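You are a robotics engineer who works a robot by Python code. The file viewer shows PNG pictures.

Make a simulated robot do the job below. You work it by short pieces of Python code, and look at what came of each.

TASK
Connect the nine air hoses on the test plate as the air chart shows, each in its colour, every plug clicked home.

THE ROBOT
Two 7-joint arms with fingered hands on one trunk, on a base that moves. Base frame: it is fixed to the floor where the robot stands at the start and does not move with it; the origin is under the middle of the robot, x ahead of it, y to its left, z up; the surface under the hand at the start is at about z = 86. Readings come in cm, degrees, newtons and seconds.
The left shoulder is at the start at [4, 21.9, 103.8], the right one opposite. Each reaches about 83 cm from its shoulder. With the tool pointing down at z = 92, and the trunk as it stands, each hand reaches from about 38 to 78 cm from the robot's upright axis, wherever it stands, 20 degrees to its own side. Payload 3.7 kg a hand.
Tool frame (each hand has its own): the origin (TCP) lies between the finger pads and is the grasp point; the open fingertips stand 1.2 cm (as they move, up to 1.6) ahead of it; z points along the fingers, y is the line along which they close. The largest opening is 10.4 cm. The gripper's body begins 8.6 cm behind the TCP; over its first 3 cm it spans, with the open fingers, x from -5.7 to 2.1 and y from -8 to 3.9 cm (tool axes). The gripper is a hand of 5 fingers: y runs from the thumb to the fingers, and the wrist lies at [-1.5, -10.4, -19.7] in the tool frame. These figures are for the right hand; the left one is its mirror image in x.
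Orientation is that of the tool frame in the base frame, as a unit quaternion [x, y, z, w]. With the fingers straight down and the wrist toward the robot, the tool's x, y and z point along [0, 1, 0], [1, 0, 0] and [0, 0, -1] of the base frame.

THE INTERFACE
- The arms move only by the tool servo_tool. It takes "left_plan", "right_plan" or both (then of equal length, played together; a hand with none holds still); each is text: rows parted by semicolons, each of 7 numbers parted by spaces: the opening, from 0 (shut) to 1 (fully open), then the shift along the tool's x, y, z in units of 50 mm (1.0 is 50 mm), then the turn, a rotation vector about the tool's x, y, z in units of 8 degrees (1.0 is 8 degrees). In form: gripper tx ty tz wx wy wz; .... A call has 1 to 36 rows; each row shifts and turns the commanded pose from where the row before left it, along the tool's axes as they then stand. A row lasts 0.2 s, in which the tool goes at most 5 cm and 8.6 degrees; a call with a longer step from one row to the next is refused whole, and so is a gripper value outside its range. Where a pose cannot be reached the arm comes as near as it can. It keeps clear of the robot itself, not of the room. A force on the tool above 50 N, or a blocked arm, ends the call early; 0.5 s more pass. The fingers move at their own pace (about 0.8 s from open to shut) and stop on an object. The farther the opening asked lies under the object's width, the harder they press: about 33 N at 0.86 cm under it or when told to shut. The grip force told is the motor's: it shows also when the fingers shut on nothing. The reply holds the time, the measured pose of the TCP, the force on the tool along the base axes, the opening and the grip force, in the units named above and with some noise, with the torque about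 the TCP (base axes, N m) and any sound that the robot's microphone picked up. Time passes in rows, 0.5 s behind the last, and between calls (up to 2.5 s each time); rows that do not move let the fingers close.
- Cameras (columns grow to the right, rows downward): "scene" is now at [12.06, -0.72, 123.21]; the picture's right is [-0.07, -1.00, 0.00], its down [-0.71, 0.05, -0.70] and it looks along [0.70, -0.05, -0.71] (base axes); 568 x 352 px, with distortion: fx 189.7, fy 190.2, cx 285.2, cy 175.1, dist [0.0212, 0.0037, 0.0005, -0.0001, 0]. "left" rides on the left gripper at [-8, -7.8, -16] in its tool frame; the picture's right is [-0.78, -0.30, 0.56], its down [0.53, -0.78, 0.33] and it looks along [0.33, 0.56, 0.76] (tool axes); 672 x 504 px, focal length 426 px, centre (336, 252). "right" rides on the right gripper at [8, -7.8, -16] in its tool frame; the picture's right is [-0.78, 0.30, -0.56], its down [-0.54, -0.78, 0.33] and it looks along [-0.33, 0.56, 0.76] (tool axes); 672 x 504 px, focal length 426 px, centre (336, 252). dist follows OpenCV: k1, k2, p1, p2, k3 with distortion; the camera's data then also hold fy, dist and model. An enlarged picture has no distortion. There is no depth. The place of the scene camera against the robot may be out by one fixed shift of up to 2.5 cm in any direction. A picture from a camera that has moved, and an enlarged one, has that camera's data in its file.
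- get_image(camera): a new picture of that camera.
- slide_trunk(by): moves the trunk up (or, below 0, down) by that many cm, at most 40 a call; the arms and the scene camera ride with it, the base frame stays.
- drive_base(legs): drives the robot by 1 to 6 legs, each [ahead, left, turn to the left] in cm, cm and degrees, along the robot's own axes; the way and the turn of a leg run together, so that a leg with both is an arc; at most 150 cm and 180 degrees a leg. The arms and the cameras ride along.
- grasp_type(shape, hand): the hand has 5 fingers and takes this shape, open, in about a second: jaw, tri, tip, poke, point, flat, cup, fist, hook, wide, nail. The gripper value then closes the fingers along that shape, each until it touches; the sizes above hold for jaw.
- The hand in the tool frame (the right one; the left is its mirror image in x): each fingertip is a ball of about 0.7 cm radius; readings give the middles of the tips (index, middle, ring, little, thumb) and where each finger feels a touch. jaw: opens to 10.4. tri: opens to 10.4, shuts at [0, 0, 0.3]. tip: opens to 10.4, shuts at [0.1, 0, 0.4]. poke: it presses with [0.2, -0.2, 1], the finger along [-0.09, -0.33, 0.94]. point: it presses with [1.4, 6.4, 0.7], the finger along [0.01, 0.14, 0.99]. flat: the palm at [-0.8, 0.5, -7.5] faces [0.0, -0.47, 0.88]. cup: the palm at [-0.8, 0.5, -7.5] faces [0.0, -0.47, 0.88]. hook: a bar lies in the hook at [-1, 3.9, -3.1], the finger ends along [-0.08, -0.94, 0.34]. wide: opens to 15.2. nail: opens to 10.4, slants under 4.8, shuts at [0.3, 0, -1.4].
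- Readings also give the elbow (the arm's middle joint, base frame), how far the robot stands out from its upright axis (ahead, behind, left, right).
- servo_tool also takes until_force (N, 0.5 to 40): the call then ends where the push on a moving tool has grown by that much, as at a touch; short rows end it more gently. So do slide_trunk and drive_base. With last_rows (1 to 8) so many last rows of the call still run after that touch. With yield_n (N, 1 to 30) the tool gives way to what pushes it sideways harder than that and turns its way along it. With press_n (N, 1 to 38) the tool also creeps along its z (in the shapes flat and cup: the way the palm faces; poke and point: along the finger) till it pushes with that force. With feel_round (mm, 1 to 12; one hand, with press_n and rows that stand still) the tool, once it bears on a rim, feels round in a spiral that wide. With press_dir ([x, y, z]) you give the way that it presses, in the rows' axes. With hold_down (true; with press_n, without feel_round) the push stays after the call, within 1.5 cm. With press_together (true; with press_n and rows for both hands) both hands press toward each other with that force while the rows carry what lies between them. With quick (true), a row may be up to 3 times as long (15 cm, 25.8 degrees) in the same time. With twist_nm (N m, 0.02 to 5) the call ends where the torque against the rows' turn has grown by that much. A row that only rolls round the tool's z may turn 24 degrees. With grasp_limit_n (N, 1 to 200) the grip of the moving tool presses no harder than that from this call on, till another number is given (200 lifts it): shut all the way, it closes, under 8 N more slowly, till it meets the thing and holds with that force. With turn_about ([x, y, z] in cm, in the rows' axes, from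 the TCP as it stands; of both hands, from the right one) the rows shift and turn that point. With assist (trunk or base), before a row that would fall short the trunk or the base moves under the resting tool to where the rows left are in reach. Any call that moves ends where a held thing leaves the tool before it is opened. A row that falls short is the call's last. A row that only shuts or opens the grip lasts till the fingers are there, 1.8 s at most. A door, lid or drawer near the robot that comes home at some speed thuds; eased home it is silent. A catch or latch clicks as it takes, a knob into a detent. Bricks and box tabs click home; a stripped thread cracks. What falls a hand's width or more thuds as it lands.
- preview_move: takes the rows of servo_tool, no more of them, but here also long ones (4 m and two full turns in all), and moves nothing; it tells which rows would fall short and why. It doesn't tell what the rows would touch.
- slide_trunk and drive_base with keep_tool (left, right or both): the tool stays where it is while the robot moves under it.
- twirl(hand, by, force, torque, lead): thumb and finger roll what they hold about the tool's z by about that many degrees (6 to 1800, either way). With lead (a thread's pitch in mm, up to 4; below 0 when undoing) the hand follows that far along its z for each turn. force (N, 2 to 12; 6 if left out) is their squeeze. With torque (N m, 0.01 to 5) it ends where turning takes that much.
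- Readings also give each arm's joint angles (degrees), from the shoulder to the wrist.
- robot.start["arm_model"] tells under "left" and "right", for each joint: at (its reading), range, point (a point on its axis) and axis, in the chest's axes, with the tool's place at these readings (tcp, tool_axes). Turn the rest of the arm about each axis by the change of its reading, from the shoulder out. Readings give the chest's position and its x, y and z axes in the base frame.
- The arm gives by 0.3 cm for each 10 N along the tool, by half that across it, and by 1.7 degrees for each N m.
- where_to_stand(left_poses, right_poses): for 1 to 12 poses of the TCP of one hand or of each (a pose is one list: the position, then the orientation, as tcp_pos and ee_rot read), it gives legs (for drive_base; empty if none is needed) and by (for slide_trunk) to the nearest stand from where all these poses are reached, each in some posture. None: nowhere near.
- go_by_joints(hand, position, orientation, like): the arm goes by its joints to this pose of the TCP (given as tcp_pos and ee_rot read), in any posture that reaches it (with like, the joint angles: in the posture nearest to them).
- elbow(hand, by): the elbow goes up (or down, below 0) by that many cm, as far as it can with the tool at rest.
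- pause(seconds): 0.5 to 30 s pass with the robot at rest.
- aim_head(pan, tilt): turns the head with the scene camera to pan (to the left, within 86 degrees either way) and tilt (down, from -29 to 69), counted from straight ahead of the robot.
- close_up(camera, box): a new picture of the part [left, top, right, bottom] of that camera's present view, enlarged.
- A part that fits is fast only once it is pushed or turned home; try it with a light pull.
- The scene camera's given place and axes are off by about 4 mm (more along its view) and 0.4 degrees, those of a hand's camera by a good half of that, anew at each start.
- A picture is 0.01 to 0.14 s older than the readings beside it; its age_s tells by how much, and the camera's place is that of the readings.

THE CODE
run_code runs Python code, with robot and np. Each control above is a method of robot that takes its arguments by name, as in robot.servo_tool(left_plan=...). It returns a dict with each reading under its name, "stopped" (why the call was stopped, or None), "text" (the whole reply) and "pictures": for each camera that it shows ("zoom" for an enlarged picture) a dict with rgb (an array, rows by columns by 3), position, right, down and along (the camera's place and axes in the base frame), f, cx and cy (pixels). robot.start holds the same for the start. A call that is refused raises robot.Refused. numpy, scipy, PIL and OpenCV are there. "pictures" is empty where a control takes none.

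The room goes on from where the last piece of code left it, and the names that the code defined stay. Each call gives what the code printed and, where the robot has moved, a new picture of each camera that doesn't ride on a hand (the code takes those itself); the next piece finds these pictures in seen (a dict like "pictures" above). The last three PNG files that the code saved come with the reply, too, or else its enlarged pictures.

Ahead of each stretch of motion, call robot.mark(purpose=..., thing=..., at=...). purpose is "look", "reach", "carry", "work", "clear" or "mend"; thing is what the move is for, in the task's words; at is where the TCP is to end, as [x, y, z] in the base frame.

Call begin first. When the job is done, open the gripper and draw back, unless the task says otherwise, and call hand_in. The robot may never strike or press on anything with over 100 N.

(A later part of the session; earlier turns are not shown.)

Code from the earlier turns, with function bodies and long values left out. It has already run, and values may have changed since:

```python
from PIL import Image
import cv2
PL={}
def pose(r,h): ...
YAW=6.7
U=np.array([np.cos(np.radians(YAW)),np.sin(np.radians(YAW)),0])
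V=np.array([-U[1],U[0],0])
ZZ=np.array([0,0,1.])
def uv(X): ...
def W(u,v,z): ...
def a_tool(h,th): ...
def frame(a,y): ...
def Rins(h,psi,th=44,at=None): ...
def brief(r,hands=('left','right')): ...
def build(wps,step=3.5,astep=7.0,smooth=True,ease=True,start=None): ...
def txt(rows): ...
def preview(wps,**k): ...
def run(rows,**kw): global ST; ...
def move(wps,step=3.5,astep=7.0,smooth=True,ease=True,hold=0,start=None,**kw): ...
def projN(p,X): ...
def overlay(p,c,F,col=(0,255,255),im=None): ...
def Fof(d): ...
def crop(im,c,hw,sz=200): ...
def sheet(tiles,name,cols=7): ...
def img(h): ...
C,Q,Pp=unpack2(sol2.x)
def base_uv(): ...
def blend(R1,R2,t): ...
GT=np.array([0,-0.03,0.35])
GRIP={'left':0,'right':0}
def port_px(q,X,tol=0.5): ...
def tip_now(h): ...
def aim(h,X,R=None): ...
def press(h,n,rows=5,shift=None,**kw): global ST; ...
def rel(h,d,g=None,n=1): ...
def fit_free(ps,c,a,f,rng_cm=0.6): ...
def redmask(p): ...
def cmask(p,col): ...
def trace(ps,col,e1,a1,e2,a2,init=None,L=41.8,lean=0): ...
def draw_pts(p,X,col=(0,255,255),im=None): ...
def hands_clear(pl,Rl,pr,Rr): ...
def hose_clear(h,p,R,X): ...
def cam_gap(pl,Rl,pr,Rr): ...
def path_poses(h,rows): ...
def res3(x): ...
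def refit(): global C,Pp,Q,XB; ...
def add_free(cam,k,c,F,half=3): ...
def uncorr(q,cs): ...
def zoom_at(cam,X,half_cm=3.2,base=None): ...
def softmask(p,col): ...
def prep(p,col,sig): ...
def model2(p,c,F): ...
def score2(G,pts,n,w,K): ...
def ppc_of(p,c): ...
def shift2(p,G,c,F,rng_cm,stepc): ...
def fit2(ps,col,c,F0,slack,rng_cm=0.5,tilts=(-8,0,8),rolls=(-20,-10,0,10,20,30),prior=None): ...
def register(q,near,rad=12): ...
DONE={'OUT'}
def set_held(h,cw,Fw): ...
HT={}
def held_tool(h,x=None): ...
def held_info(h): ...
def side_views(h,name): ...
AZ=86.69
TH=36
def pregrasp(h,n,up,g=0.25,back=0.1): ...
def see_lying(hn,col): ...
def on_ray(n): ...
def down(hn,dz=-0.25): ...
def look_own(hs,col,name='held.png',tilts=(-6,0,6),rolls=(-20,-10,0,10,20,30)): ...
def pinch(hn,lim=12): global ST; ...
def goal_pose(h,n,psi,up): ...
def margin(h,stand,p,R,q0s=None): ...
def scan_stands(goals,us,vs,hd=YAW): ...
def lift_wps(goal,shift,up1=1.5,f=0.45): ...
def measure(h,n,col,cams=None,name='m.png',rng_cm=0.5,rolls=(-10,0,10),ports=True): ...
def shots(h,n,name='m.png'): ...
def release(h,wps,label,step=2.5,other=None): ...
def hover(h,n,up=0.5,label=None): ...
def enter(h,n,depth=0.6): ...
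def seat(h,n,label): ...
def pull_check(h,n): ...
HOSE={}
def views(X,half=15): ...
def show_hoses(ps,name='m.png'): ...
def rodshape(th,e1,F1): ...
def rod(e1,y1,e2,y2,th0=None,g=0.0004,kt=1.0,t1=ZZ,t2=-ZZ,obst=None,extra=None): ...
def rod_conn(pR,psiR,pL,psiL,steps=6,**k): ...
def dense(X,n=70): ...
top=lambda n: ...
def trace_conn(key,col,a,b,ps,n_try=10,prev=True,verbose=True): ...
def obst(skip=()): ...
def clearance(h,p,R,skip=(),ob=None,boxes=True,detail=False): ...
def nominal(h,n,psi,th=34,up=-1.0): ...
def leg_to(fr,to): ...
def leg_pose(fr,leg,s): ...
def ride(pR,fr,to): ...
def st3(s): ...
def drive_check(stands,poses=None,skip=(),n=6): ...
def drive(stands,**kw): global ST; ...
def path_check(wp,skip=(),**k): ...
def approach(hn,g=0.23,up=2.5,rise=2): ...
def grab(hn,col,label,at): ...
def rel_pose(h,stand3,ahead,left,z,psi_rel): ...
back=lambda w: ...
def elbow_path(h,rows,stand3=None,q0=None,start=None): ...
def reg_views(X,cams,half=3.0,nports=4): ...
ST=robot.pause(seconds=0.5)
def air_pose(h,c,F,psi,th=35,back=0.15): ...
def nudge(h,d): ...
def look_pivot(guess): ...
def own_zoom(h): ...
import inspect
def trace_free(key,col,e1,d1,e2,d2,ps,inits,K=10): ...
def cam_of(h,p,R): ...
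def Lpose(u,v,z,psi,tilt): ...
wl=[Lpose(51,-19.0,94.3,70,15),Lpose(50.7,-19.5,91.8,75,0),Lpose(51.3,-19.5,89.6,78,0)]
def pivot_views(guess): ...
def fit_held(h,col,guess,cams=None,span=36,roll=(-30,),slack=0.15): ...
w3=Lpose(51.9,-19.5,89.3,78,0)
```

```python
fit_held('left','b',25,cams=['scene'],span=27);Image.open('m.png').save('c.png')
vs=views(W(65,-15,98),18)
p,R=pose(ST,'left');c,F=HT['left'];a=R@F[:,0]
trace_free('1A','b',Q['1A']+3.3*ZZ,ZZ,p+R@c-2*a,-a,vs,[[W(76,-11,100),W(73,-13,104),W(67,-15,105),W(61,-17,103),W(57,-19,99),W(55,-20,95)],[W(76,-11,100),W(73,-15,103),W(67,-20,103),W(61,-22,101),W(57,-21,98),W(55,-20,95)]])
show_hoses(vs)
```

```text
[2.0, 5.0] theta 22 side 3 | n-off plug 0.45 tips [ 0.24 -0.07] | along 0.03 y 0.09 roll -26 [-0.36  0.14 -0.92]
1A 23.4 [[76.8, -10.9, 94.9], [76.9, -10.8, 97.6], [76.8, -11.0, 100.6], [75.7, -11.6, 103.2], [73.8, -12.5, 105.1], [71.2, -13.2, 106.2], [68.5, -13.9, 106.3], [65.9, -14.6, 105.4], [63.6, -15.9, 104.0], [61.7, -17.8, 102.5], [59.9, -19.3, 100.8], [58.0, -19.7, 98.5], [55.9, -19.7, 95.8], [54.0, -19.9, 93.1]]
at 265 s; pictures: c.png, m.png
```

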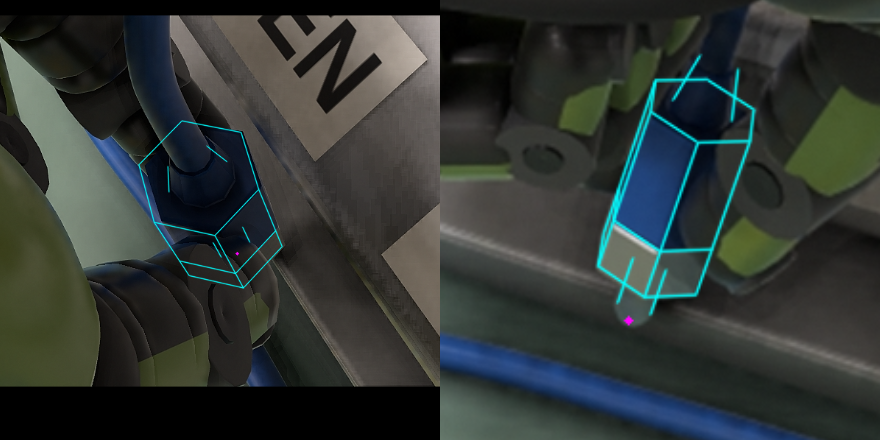

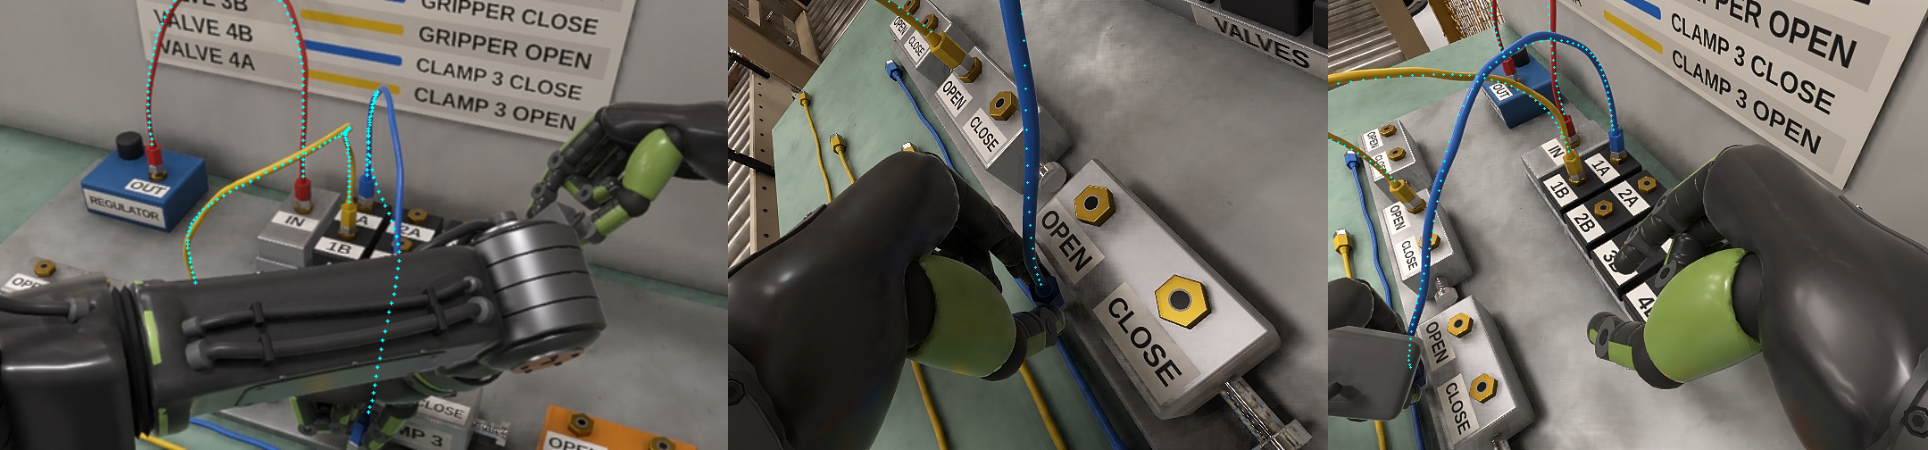

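```python
q=own_zoom('left');p,R=pose(ST,'left')
def bright(q,g=0.5): return (255*(np.asarray(q['rgb'])/255.)**g).astype(np.uint8)
im=bright(q)
tp=np.array(ST['left_fingertips'])[[0,4]]
im=draw_pts(q,np.array([p+R@t for t in tp]+[p+R@np.array(t) for t in ([-0.12,0.8,0.46],[0.05,-0.69,0.26])]),(255,0,0),im)
q2=zoom_at('scene',p,2.5);im2=draw_pts(q2,np.array([p+R@t for t in tp]),(255,0,0),bright(q2))
Image.fromarray(np.hstack([cv2.resize(im,(800,600)),cv2.resize(im2,(int(im2.shape[1]*600/im2.shape[0]),600))])).save('m.png')
print(tp,HT['left'][0])
```

```text
[[-0.11  0.87  0.37]
 [ 0.2  -1.2   0.3 ]] [-0.29  0.09  0.49]
at 265 s; pictures: m.png
```

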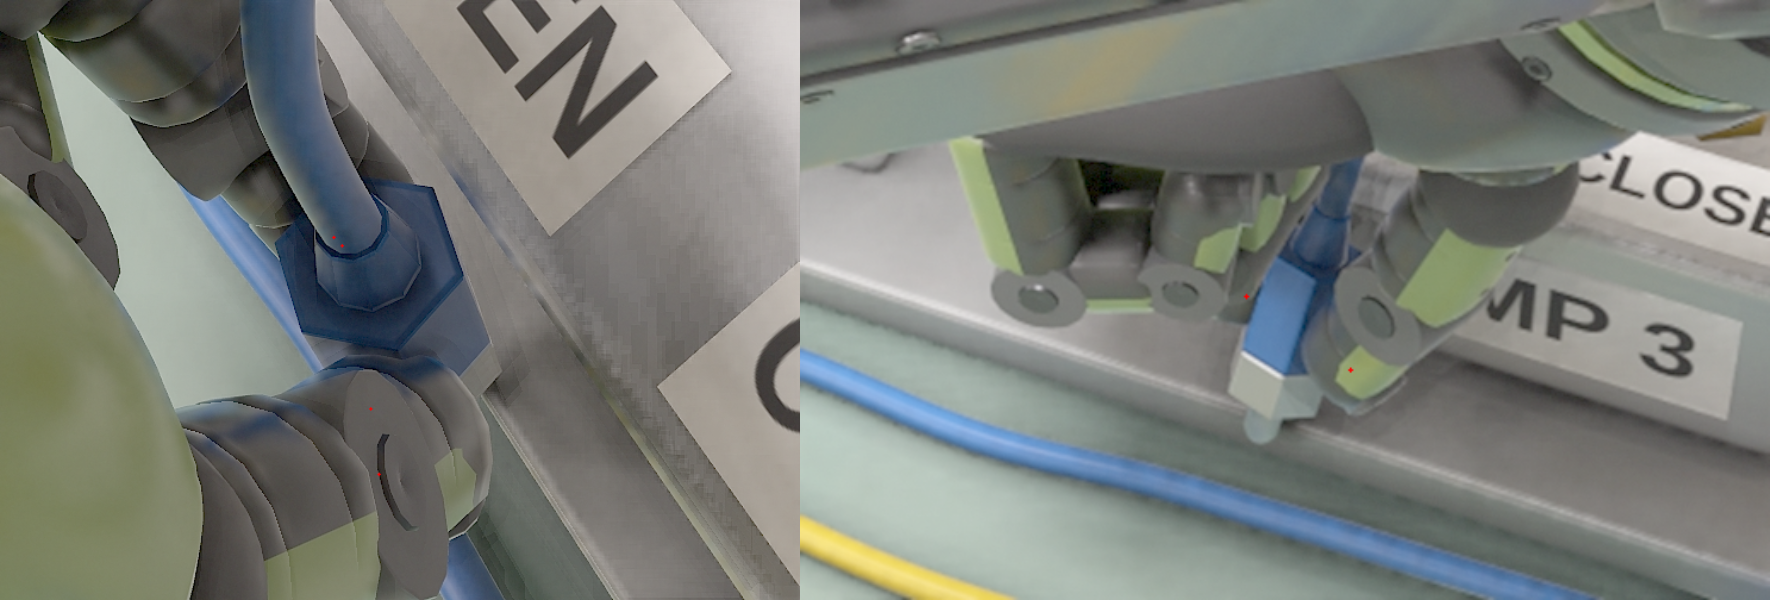

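```python
w4=Lpose(52.2,-16.5,95.5,78,20)
robot.mark(purpose='carry',thing='blue plug to CLAMP 2 CLOSE',at=nominal('left','C2C',78,35,1.5)[0].round(1).tolist())
move({'left':[Lpose(51.6,-19,92.3,78,8),w4]},step=1.6,astep=5)
ST=robot.servo_tool(left_plan='0 0 0 0 0 0 0',grasp_limit_n=12);brief(ST,['left'])
fit_held('left','b',36,span=27)
```

```text
t 266.3 stopped: None | base [8.5, -35.3, 36.7] chest z 118.13
  left uvz [ 52.08 -16.57  95.64] F [-0.6, 0.0, -0.1] T [-0.02, -0.01, 0.01] w 0.64 gf 2.7 q [84, 0, -91, 89, 45, -104, 139]
  >> left_touch: [[-0.16, 0.72, 0.43], -, -, -, [0.09, -0.7, 0.24]]
  >> left joints allow a turn about the tool's z of: [260.0, -50.0]
  >> stops so far: 1
   err left [ 0.01  0.   -0.17] deg 0.4
t 267.0 stopped: None | base [8.5, -35.3, 36.7] chest z 118.13
  left uvz [ 52.12 -16.54  95.63] F [-0.6, -0.1, -0.5] T [0.01, 0.01, 0.04] w 0.5 gf 5.2 q [84, 0, -91, 89, 45, -104, 139]
  >> left_touch: [[-0.11, 0.77, 0.39], -, -, -, [-0.01, -0.66, 0.32]]
  >> left joints allow a turn about the tool's z of: [260.0, -50.0]
  >> stops so far: 1
[3.6, 5.1, 0.1] theta 27 side 2 | n-off plug 0.42 tips [0.27 0.01] | along 0.35 y 0.31 roll -27 [-0.12  0.05 -0.99]
at 267 s; pictures: scene, m.png
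```

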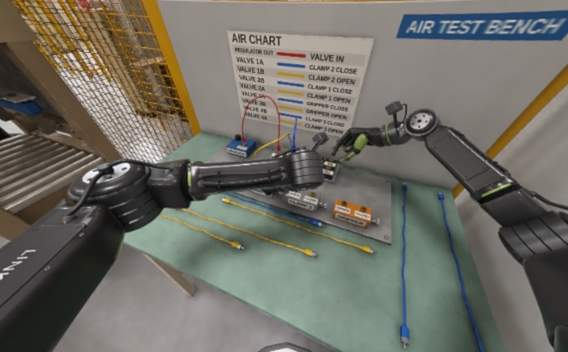

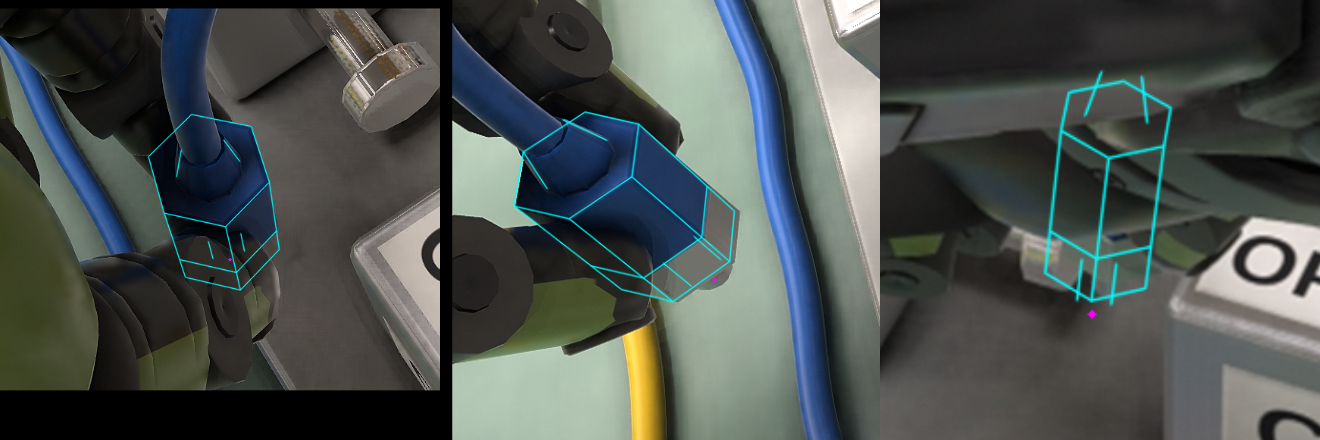

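```python
vs=views(W(65,-10,99),18)
trace_conn('1B' if '1B' in HOSE else [k for k in HOSE if '1B' in k][0],'y','1B','C2O',vs,n_try=1)
print(list(HOSE))
s3=ST['robot x, y, heading'];b=base_uv()
for psi in (60,70,80,90,100):
    g=goal_pose('left','C2C',psi,1.2);g2=goal_pose('left','C2C',psi,-1)
    print(psi,clearance('left',*g,skip=('1A','C2C'),detail=True),clearance('left',*g2,skip=('1A','C2C'),detail=True),margin('left',(b[0],b[1],s3[2],118),*g2,[ST['left_joint angles']]))
show_hoses(vs)
```

```text
1B 10.9 [[72.0, -10.9, 95.0], [71.7, -11.2, 99.1], [69.8, -11.4, 102.7], [66.9, -12.4, 105.5], [63.6, -13.7, 107.7], [59.7, -13.5, 108.7], [56.5, -11.2, 107.9], [55.4, -8.1, 105.6], [55.9, -5.3, 102.5], [56.8, -3.8, 98.6]]
['red', '1B', '1A']
60 -1.0 hose 1B s11 -0.7 hose 1B s11 (np.float64(38.57252052350509), array([ 81.55,  15.57, -92.52,  89.17,  39.08, -74.07, 121.91]))
70 -0.9 hose 1B s11 -0.1 hose 1B s11 (np.float64(32.580805268065404), array([ 81.34,  11.49, -92.39,  86.94,  38.13, -82.42, 130.43]))
80 -0.2 hose 1B s11 0.6 hose 1B s7 (np.float64(24.990826791571237), array([ 81.01,   7.  , -92.01,  83.11,  38.22, -90.01, 137.84]))
90 0.4 hose 1B s11 1.1 hose 1B s7 (-99, None)
100 0.9 hose 1B s11 1.3 block s0 (-99, None)
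at 267 s; pictures: m.png
```

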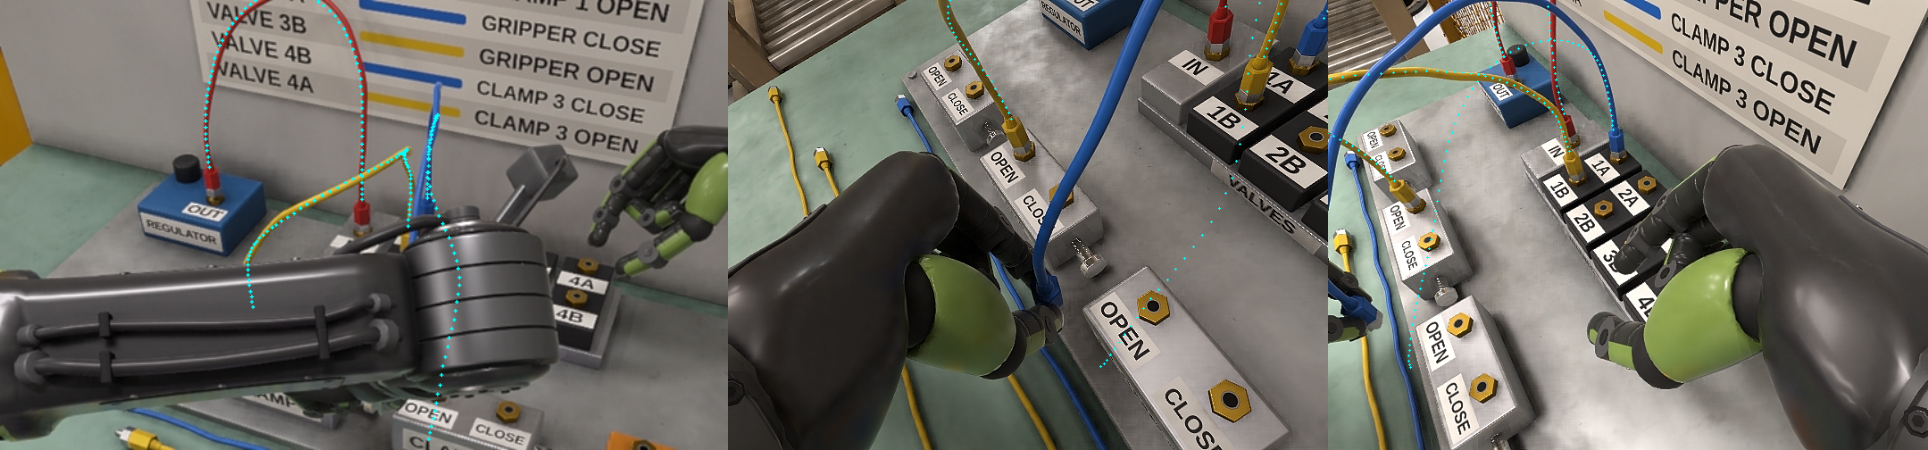

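```python
g=goal_pose('left','C2C',82,1.1)
robot.mark(purpose='carry',thing='blue plug to CLAMP 2 CLOSE',at=g[0].round(1).tolist())
move({'left':[(*g,0)]},step=2.2,astep=5)
measure('left','C2C','b',rolls=(-10,0,10));
```

```text
t 268.5 stopped: None | base [8.5, -35.3, 36.7] chest z 117.65
  left uvz [56.77 -9.5  95.71] F [0.2, -0.6, -0.2] T [0.02, -0.03, 0.0] w 0.49 gf 5.0 q [84, 6, -90, 82, 41, -93, 138]
  >> left_touch: [[-0.07, 0.65, 0.46], -, -, -, [0.06, -0.73, 0.35]]
  >> left joints allow a turn about the tool's z of: [360.0, -80.0]
  >> stops so far: 1
   err left [ 0.04 -0.08  0.03] deg 0.3
left ['left:0 0.00', 'right:5 0.09'] [3.9, 6.1] theta 26 side 3 | n-off plug 0.36 tips [0.26 0.  ] | along 0.48 y 0.32 roll -26 | axis [ 0.02  0.02 -1.  ] tip-port [ 0.04 -0.02  1.02]
at 269 s; pictures: scene, m.png
```

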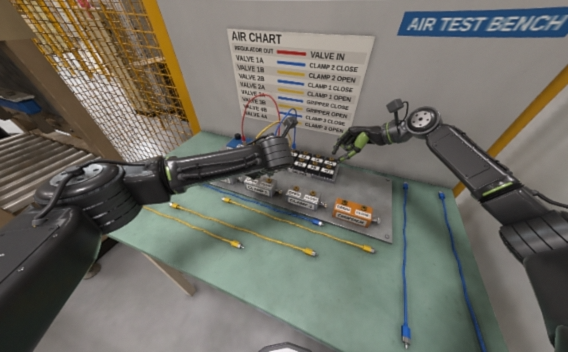

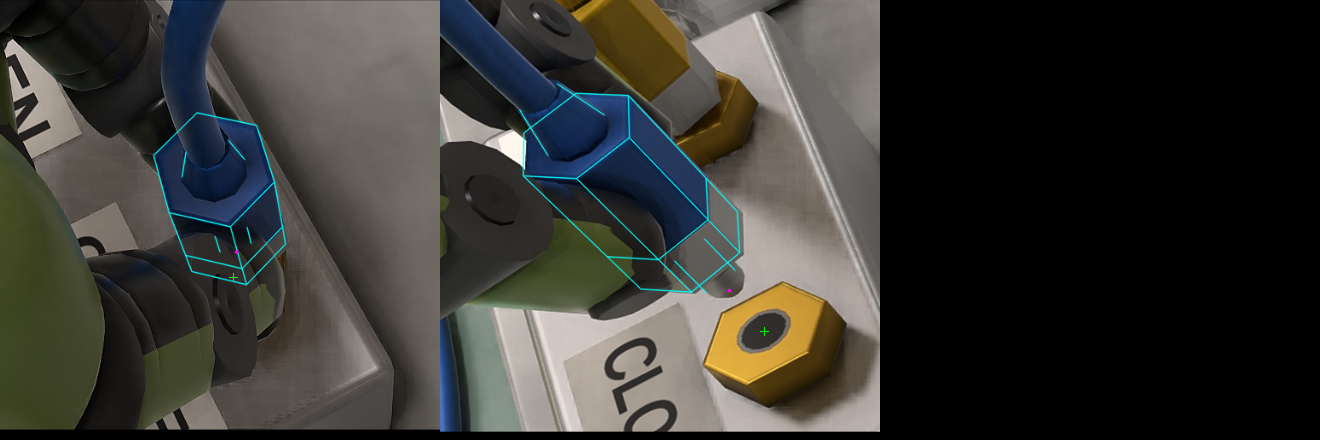

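```python
g=aim('left',Q['C2C']+0.35*ZZ)
robot.mark(purpose='carry',thing='blue plug to CLAMP 2 CLOSE',at=g[0].round(1).tolist())
move({'left':[g]},step=0.3,astep=2,ease=False,grasp_limit_n=12)
measure('left','C2C','b',rolls=(-10,0,10));
```

```text
t 269.5 stopped: None | base [8.5, -35.3, 36.7] chest z 117.65
  left uvz [56.76 -9.38 95.15] F [-0.9, -0.2, 0.3] T [-0.02, 0.01, 0.01] w 0.49 gf 5.7 q [83, 6, -90, 82, 41, -92, 137]
  >> left_touch: [[-0.15, 0.7, 0.41], -, -, -, [0.14, -0.65, 0.3]]
  >> left joints allow a turn about the tool's z of: [220.0, -80.0]
  >> stops so far: 1
   err left [-0.02  0.04  0.09] deg 0.4
left ['left:0 0.00', 'right:5 0.10'] [4.0, 5.9] theta 26 side 3 | n-off plug 0.39 tips [ 0.26 -0.  ] | along 0.44 y 0.29 roll -26 | axis [ 0.02  0.   -1.  ] tip-port [0.05 0.03 0.49]
at 270 s; pictures: scene, m.png
```

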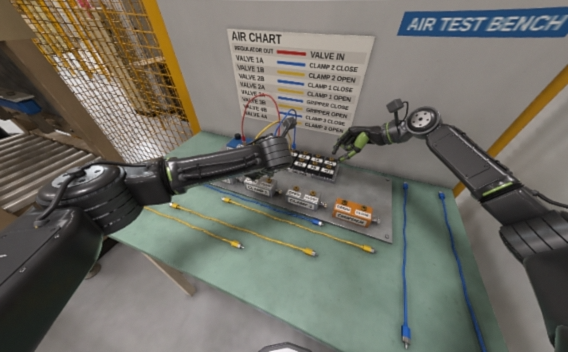

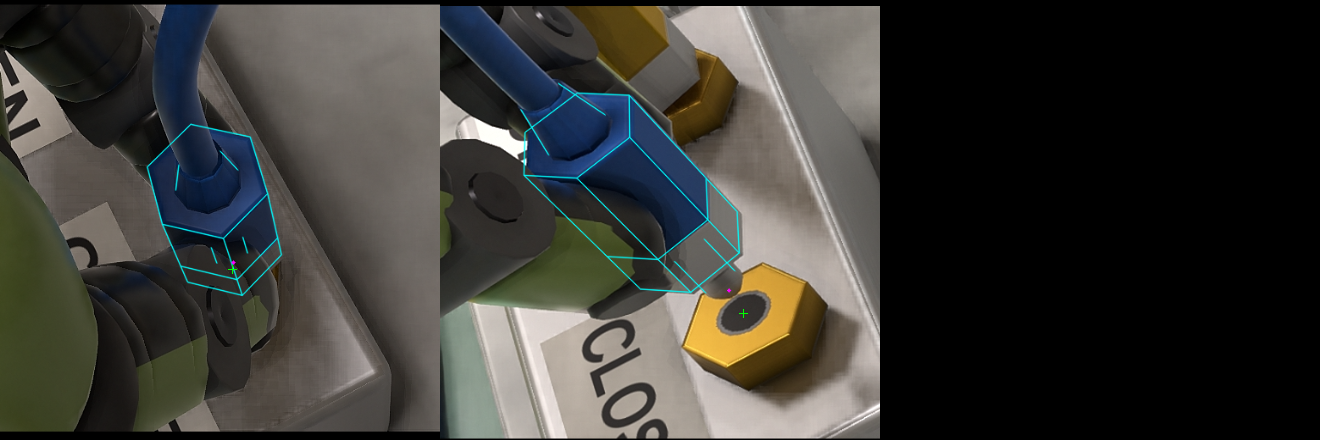

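```python
robot.mark(purpose='work',thing='blue plug into CLAMP 2 CLOSE',at=aim('left',Q['C2C']-ZZ)[0].round(1).tolist())
ok=enter('left','C2C');print(ok)
if ok:
    ST=robot.servo_tool(left_plan='0 0 0 0 0 0 0',grasp_limit_n=22);brief(ST,['left'])
shots('left','C2C')
```

```text
t 270.0 stopped: None | base [8.5, -35.3, 36.7] chest z 117.65
  left uvz [56.69 -9.32 95.01] F [-0.1, 0.1, -0.8] T [0.04, 0.0, -0.01] w 0.49 gf 5.3 q [83, 6, -90, 81, 42, -92, 136]
  >> left_touch: [[-0.13, 0.67, 0.38], -, -, -, [0.05, -0.69, 0.27]]
  >> left joints allow a turn about the tool's z of: [210.0, -90.0]
  >> stops so far: 1
   err left [-0.08  0.07  0.04] deg 0.1
   tip-port [-0.08  0.07  0.34]
t 271.4 stopped: stopped in row 4 (left hand): the force on the tool changed by as much as was asked; the commanded pose now lies on the row's line, as far along as the tool got | base [8.5, -35.3, 36.7] chest z 117.65
  left uvz [56.72 -9.34 94.47] F [0.3, 1.5, 0.9] T [0.01, 0.0, 0.0] w 0.49 gf 7.4 q [82, 6, -90, 80, 41, -92, 136]
  >> left_touch: [[-0.2, 0.78, 0.37], -, -, -, [0.2, -0.66, 0.21]]
  >> left joints allow a turn about the tool's z of: [210.0, -80.0]
  >> stops so far: 1
  >> stopped in row 4 (left hand): the force on the tool changed by as much as was asked; the commanded pose now lies on the row's line, as far along as the tool got
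   err left [-0.03  0.03  0.4 ] deg 0.2
   tip-port [-0.05  0.04 -0.2 ]
False
at 272 s; pictures: scene, m.png
```

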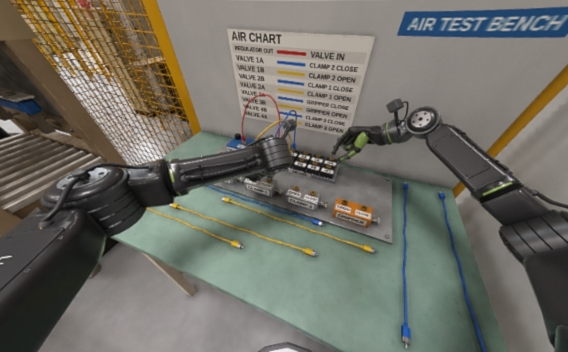

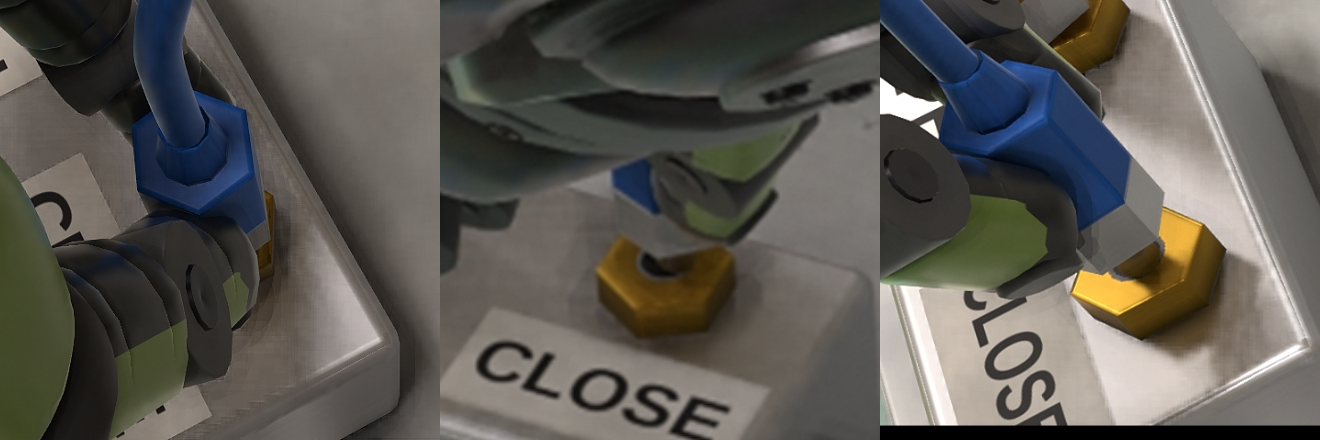

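```python
press('left',4,4,shift=0.15*V)
print('tip-port',uv(tip_now('left')[0]-Q['C2C']))
shots('left','C2C')
```

```text
t 272.9 stopped: None | base [8.5, -35.3, 36.7] chest z 117.65
  left uvz [56.69 -9.2  94.16] F [-0.1, 0.6, 2.9] T [-0.01, 0.0, -0.02] w 0.5 gf 12.4 q [82, 6, -90, 80, 41, -92, 136]
  >> left_touch: [[-0.09, 0.74, 0.43], -, -, -, [-0.01, -0.51, 0.19]]
  >> left joints allow a turn about the tool's z of: [210.0, -80.0]
  >> stops so far: 1
   moved [-0.02  0.14 -0.31]
tip-port [-0.07  0.19 -0.51]
at 273 s; pictures: scene, m.png
```

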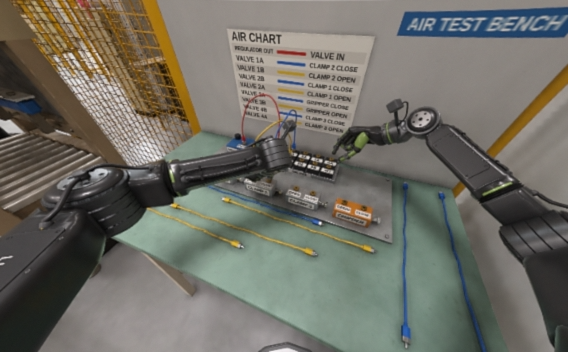

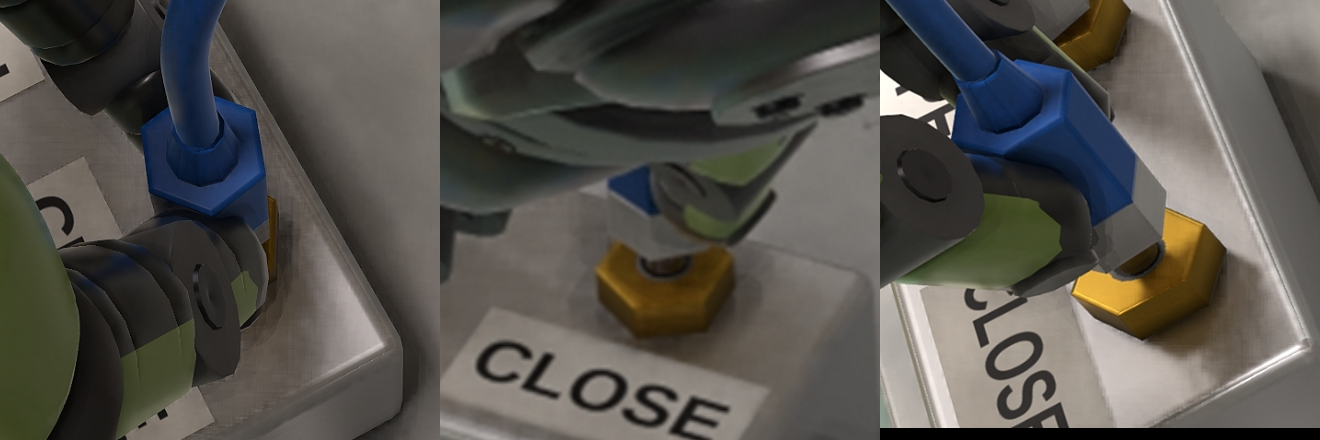

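```python
press('left',20,8,grasp_limit_n=22);print('tip-port',uv(tip_now('left')[0]-Q['C2C']))
if 'snap' in ST['text']: pull_check('left','blue plug in CLAMP 2 CLOSE')
shots('left','C2C')
```

```text
t 274.8 stopped: None | base [8.5, -35.29, 36.7] chest z 117.56
  left uvz [57.01 -9.24 93.27] F [0.4, 1.3, 18.5] T [-0.01, 0.06, -0.03] w 0.39 gf 22.4 q [81, 6, -90, 80, 40, -90, 136]
  >> left_touch: [[-0.13, 0.79, 0.56], -, -, -, [0.49, -0.46, 0.08]]
  >> left joints allow a turn about the tool's z of: [210.0, -80.0]
  >> heard: snap
  >> stops so far: 1
   moved [ 0.32 -0.05 -0.89]
tip-port [ 0.29  0.15 -1.4 ]
t 275.9 stopped: None | base [8.51, -35.29, 36.7] chest z 117.57
  left uvz [56.89 -9.18 93.57] F [5.2, 2.0, -7.2] T [0.01, -0.13, -0.07] w 0.34 gf 22.3 q [81, 6, -90, 80, 40, -92, 136]
  >> left_touch: [[0.02, 0.7, 0.66], -, -, -, [0.49, -0.45, 0.13]]
  >> left joints allow a turn about the tool's z of: [210.0, -80.0]
  >> stops so far: 1
   pull 7.2 N, rose 0.30
at 276 s; pictures: scene, m.png
```

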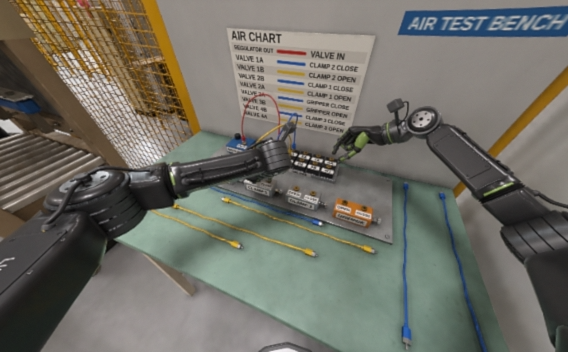

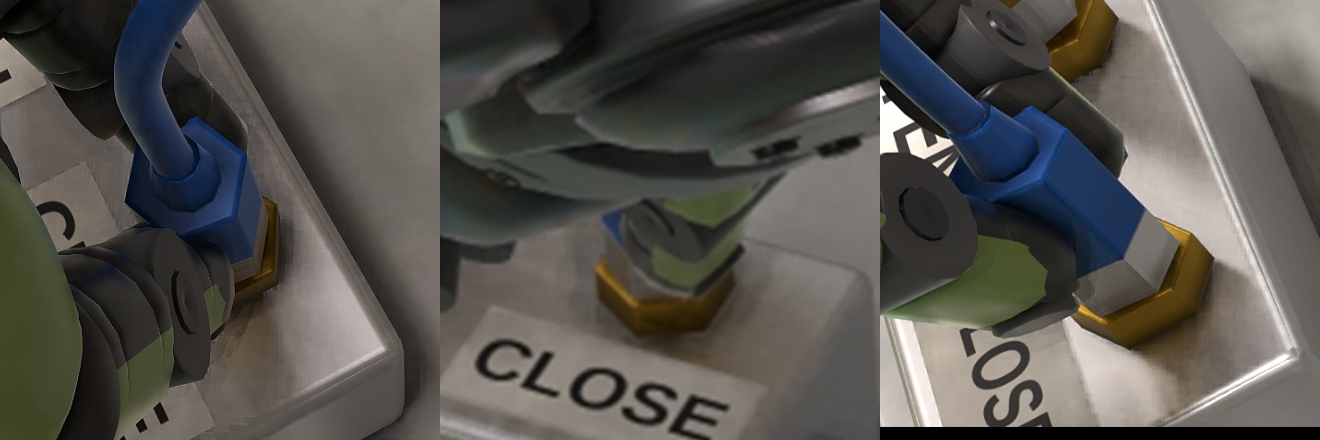

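```python
DONE.add('C2C')
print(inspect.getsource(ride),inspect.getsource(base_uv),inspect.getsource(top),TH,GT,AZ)
for k,v in PL.items(): print(k,uv(v[0]),uv(v[1]))
def release_rows(wps,rel_h,step=3.0,astep=7.0,g=0.22):
    """wps for one or both hands; hands in rel_h first open and draw back along the fingers"""
    wp={}
    for h,L in wps.items():
        p,R=pose(ST,h)
        if h in rel_h: wp[h]=[(p-R[:,2]*2.3+0.5*ZZ,R,g)]+L
        else: wp[h]=[(p+(L[0][0]-p)*0.12,blend(R,L[0][1],0.12),GRIP[h])]+L
    g0=dict(GRIP)
    for h in rel_h: GRIP[h]=g
    rows=build(wp,step=step,astep=astep);GRIP.update(g0)
    for h in rows:
        f=np.array(ST[h+'_force'])
        rows[h]=(rel(h,f/10*np.array([0.5,0.5,1]),g=g)+rel(h,0*ZZ,g=g) if h in rel_h else rel(h,0*ZZ,n=2))+rows[h]
    return rows,wp
def check_rows(rows,skip=()):
    r=robot.preview_move(**{h+'_plan':txt(v) for h,v in rows.items()});print(len(list(rows.values())[0]),'rows',r['text'].split('\n')[0][:400])
    ob=obst(skip);PP={h:list(path_poses(h,rows[h])) for h in rows}
    for h in rows: print(h,'clear',[clearance(h,p,R,ob=ob) for p,R in PP[h]])
    if 'right' in rows: print('elbow',elbow_path('right',rows['right'])[0][:,1].min().round(1))
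    n=len(list(rows.values())[0]);P2={h:PP.get(h) or [pose(ST,h)]*n for h in ('left','right')}
    print('hand gap',round(min(cam_gap(*a,*b) for a,b in zip(P2['left'],P2['right'])),1))
wps={'left':[(W(49.5,-8,99),Rins('left',75,22),0.2),(W(43,8,100),Rins('left',35,-15),0.17)],
     'right':[(W(65,-30,101),Rins('right',38,30),0.2),(W(63,-31,101),Rins('right',30,0),0.17)]}
rows,wp=release_rows(wps,['left']);check_rows(rows,skip=('1A','C2C'))
```

```text
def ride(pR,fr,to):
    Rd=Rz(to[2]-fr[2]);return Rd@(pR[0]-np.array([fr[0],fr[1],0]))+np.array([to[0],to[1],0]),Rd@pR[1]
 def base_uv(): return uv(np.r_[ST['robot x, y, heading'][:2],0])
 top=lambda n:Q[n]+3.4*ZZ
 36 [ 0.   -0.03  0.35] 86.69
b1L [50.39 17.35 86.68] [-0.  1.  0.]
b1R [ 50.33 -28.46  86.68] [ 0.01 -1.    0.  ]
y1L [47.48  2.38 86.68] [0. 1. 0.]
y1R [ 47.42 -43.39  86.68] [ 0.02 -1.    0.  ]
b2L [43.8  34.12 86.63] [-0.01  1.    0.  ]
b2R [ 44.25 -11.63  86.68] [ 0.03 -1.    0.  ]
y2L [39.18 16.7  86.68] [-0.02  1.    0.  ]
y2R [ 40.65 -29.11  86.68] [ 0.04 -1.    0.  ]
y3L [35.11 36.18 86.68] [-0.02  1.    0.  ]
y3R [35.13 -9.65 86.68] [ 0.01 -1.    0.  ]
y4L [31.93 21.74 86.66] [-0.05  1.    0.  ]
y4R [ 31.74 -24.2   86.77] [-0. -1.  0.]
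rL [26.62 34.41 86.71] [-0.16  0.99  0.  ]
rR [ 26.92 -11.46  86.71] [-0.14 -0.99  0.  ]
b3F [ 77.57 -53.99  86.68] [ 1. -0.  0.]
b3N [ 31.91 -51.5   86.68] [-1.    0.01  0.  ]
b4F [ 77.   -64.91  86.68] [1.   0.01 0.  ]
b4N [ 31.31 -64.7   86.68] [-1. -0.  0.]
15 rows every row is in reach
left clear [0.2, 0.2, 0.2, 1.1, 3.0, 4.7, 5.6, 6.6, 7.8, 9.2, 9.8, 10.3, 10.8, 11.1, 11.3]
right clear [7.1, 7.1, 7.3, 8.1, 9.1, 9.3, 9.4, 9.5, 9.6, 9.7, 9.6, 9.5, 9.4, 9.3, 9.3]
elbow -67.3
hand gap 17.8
at 276 s; pictures: scene
```

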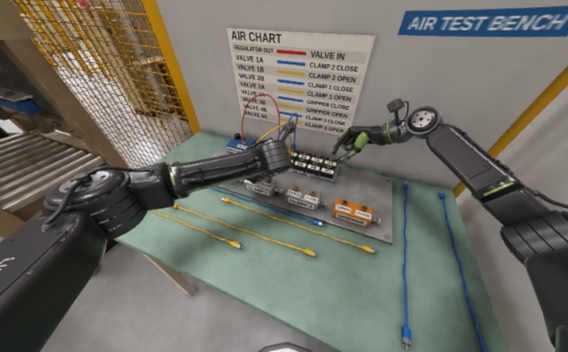

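```python
robot.mark(purpose='clear',thing='blue plug in CLAMP 2 CLOSE',at=wp['left'][-1][0].round(1).tolist())
run(rows)
vs=views(W(65,-8,100),18)
HOSE.pop('1A')
trace_conn('1A','b','1A','C2C',vs,n_try=3)
trace_conn('1B','y','1B','C2O',vs,n_try=3)
show_hoses(vs)
print(drive_check([(-7,-5.5,YAW)]))
```

```text
t 280.0 stopped: None | base [8.5, -35.3, 36.7] chest z 117.4
  left uvz [42.99  8.08 99.91] F [0.9, -0.1, -1.1] T [0.01, -0.01, 0.01] w 1.72 gf 0.0 q [97, 36, -96, 100, 56, -86, 65]
  right uvz [ 62.97 -30.79 100.99] F [-0.3, 0.2, -0.3] T [0.01, 0.02, 0.0] w 1.72 gf 0.1 q [69, 53, -56, 108, 55, -85, 46]
  >> left joints allow a turn about the tool's z of: [140.0, -120.0]
  >> right joints allow a turn about the tool's z of: [150.0, -140.0]
  >> stops so far: 1
1A 3.4 [[76.8, -10.9, 95.0], [76.9, -10.9, 99.2], [76.8, -11.5, 103.4], [75.2, -12.0, 107.2], [71.9, -12.4, 109.7], [67.8, -12.6, 110.1], [63.9, -12.1, 108.7], [60.9, -11.3, 106.0], [58.7, -10.3, 102.5], [57.5, -9.5, 98.5]]
1B 6.8 [[72.0, -10.9, 95.0], [71.6, -11.2, 99.1], [70.3, -10.9, 103.1], [68.7, -11.0, 107.0], [66.1, -11.9, 110.0], [62.2, -11.8, 110.6], [59.1, -9.7, 109.0], [57.4, -6.8, 106.3], [56.7, -4.5, 102.7], [56.9, -3.6, 98.6]]
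drive clearance {'left': [11.4, 10.9, 10.4, 9.8, 9.2, 8.6], 'right': [8.6, 8.4, 8.6, 8.8, 9.4, 10.7]}
8.4
at 280 s; pictures: scene, m.png
```

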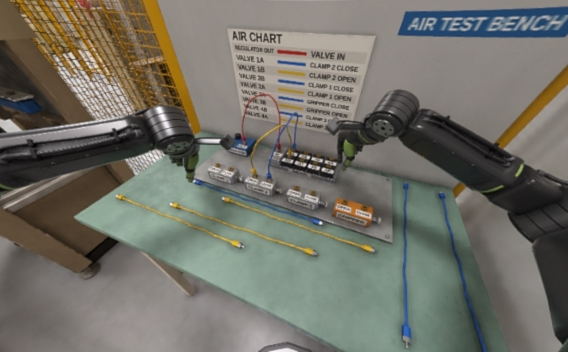

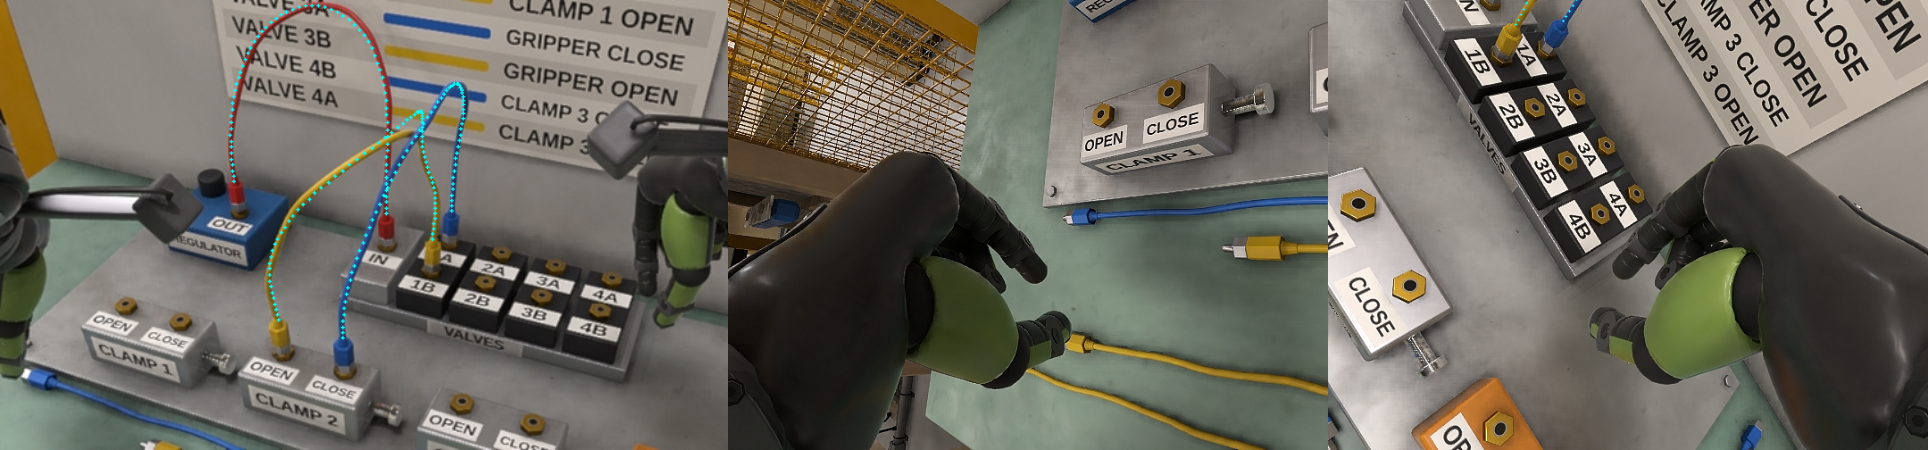

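```python
robot.mark(purpose='reach',thing='blue hose for VALVE 2B - CLAMP 1 CLOSE',at=PL['b1R'][0].round(1).tolist())
drive([(-7,-5.5,YAW)])
ST=robot.aim_head(pan=0,tilt=44)
bs={k:img(k) for k in ('scene','left','right')}
T=[]
for n in ('b1L','b1R'):
    for k in ('scene','left' if n[-1]=='L' else 'right'):
        q=zoom_at(k,PL[n][0]-W(1,0,0),4.5,bs[k])
        if q is not None: T.append(crop(overlay(q,PL[n][0],Fof(PL[n][1])),projN(q,PL[n][0]-W(1,0,0)),4.5*ppc_of(q,PL[n][0]),460))
sheet(T,'m.png',4)
```

```text
t 282.1 stopped: None | base [-6.79, -6.88, 6.3] chest z 117.52
  left uvz [48.73 13.21 99.79] F [0.6, 0.6, -0.8] T [-0.05, 0.02, 0.03] w 1.72 gf 0.0 q [97, 36, -96, 100, 56, -86, 65]
  right uvz [ 46.41 -30.41 101.14] F [0.1, 0.7, 0.9] T [-0.02, 0.0, -0.04] w 1.72 gf 0.1 q [69, 53, -56, 108, 55, -84, 46]
  >> stops so far: 1
  base uv [-7.55 -6.04  0.  ]
at 283 s; pictures: scene, m.png
```

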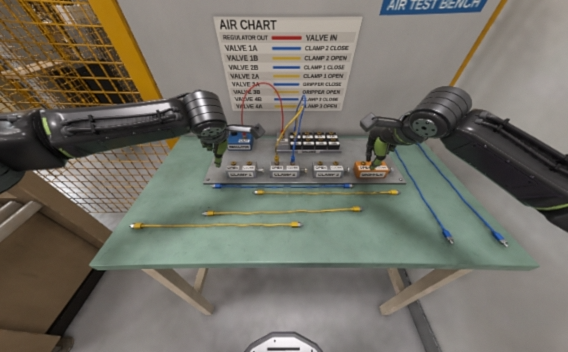

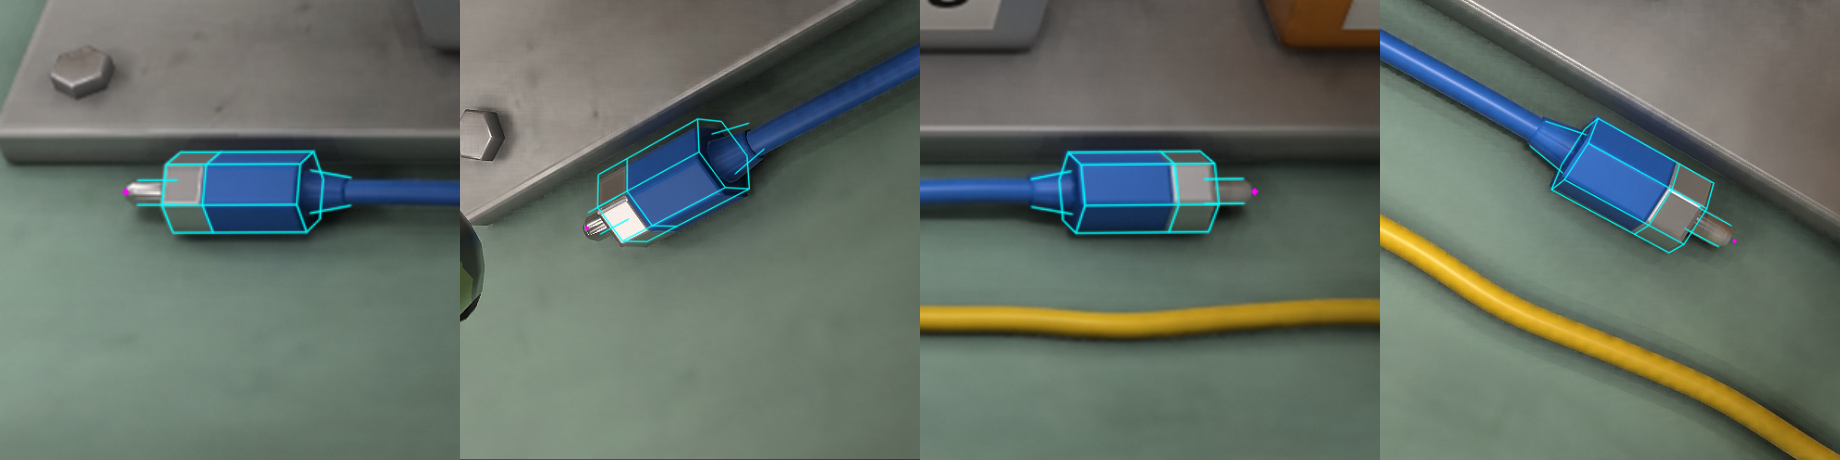

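```python
def backp(q,px,z):
    d=q['along']+q['right']*(px[0]-q['cx'])/q['f']+q['down']*(px[1]-q['cy'])/q['f']
    return q['position']+d*(z-q['position'][2])/d[2]
def topview(q,u0,u1,v0,v1,z,s=40):
    uu,vv=np.meshgrid(np.linspace(u1,u0,int((u1-u0)*s)),np.linspace(v1,v0,int((v1-v0)*s)),indexing='ij')
    X=uu[...,None]*U+vv[...,None]*V+z*ZZ;px=projN(q,X.reshape(-1,3)).reshape(*uu.shape,2).astype(np.float32)
    im=cv2.remap(np.ascontiguousarray(q['rgb']),px[...,0],px[...,1],cv2.INTER_LINEAR)
    st=1 if s>=25 else 5
    for u_ in range(int(np.ceil(u0/st))*st,int(u1)+1,st):
        y=int((u1-u_)*s);cv2.line(im,(0,y),(12,y),(255,0,0),1);cv2.putText(im,str(u_),(14,y+4),0,0.4,(255,0,0),1)
    for v_ in range(int(np.ceil(v0/st))*st,int(v1)+1,st):
        x=int((v1-v_)*s);cv2.line(im,(x,0),(x,10),(255,0,0),1);cv2.putText(im,str(v_),(x-12,22),0,0.35,(255,0,0),1)
    return im
q=zoom_at('right',W(49.5,-28.4,86.3),6)
m=softmask(q,'y')>0.5;yy,xx=np.nonzero(m);P_=np.array([uv(backp(q,(x,y),86.24)) for x,y in zip(xx[::7],yy[::7])])
for v_ in np.arange(-33,-23,1.5):
    s=np.abs(P_[:,1]-v_)<0.3
    if s.any(): print(v_,P_[s,0].mean().round(2))
ql=zoom_at('left',W(50.5,17.4,86.3),6)
Image.fromarray(np.hstack([topview(ql,45,55,12,23,86.8),topview(q,45,55,-34,-23,86.8)])).save('m.png')
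```

```text
-33.0 49.18
-31.5 47.63
-30.0 47.5
-28.5 47.35
-27.0 47.3
-25.5 47.44
-24.0 47.47
at 283 s; pictures: m.png
```

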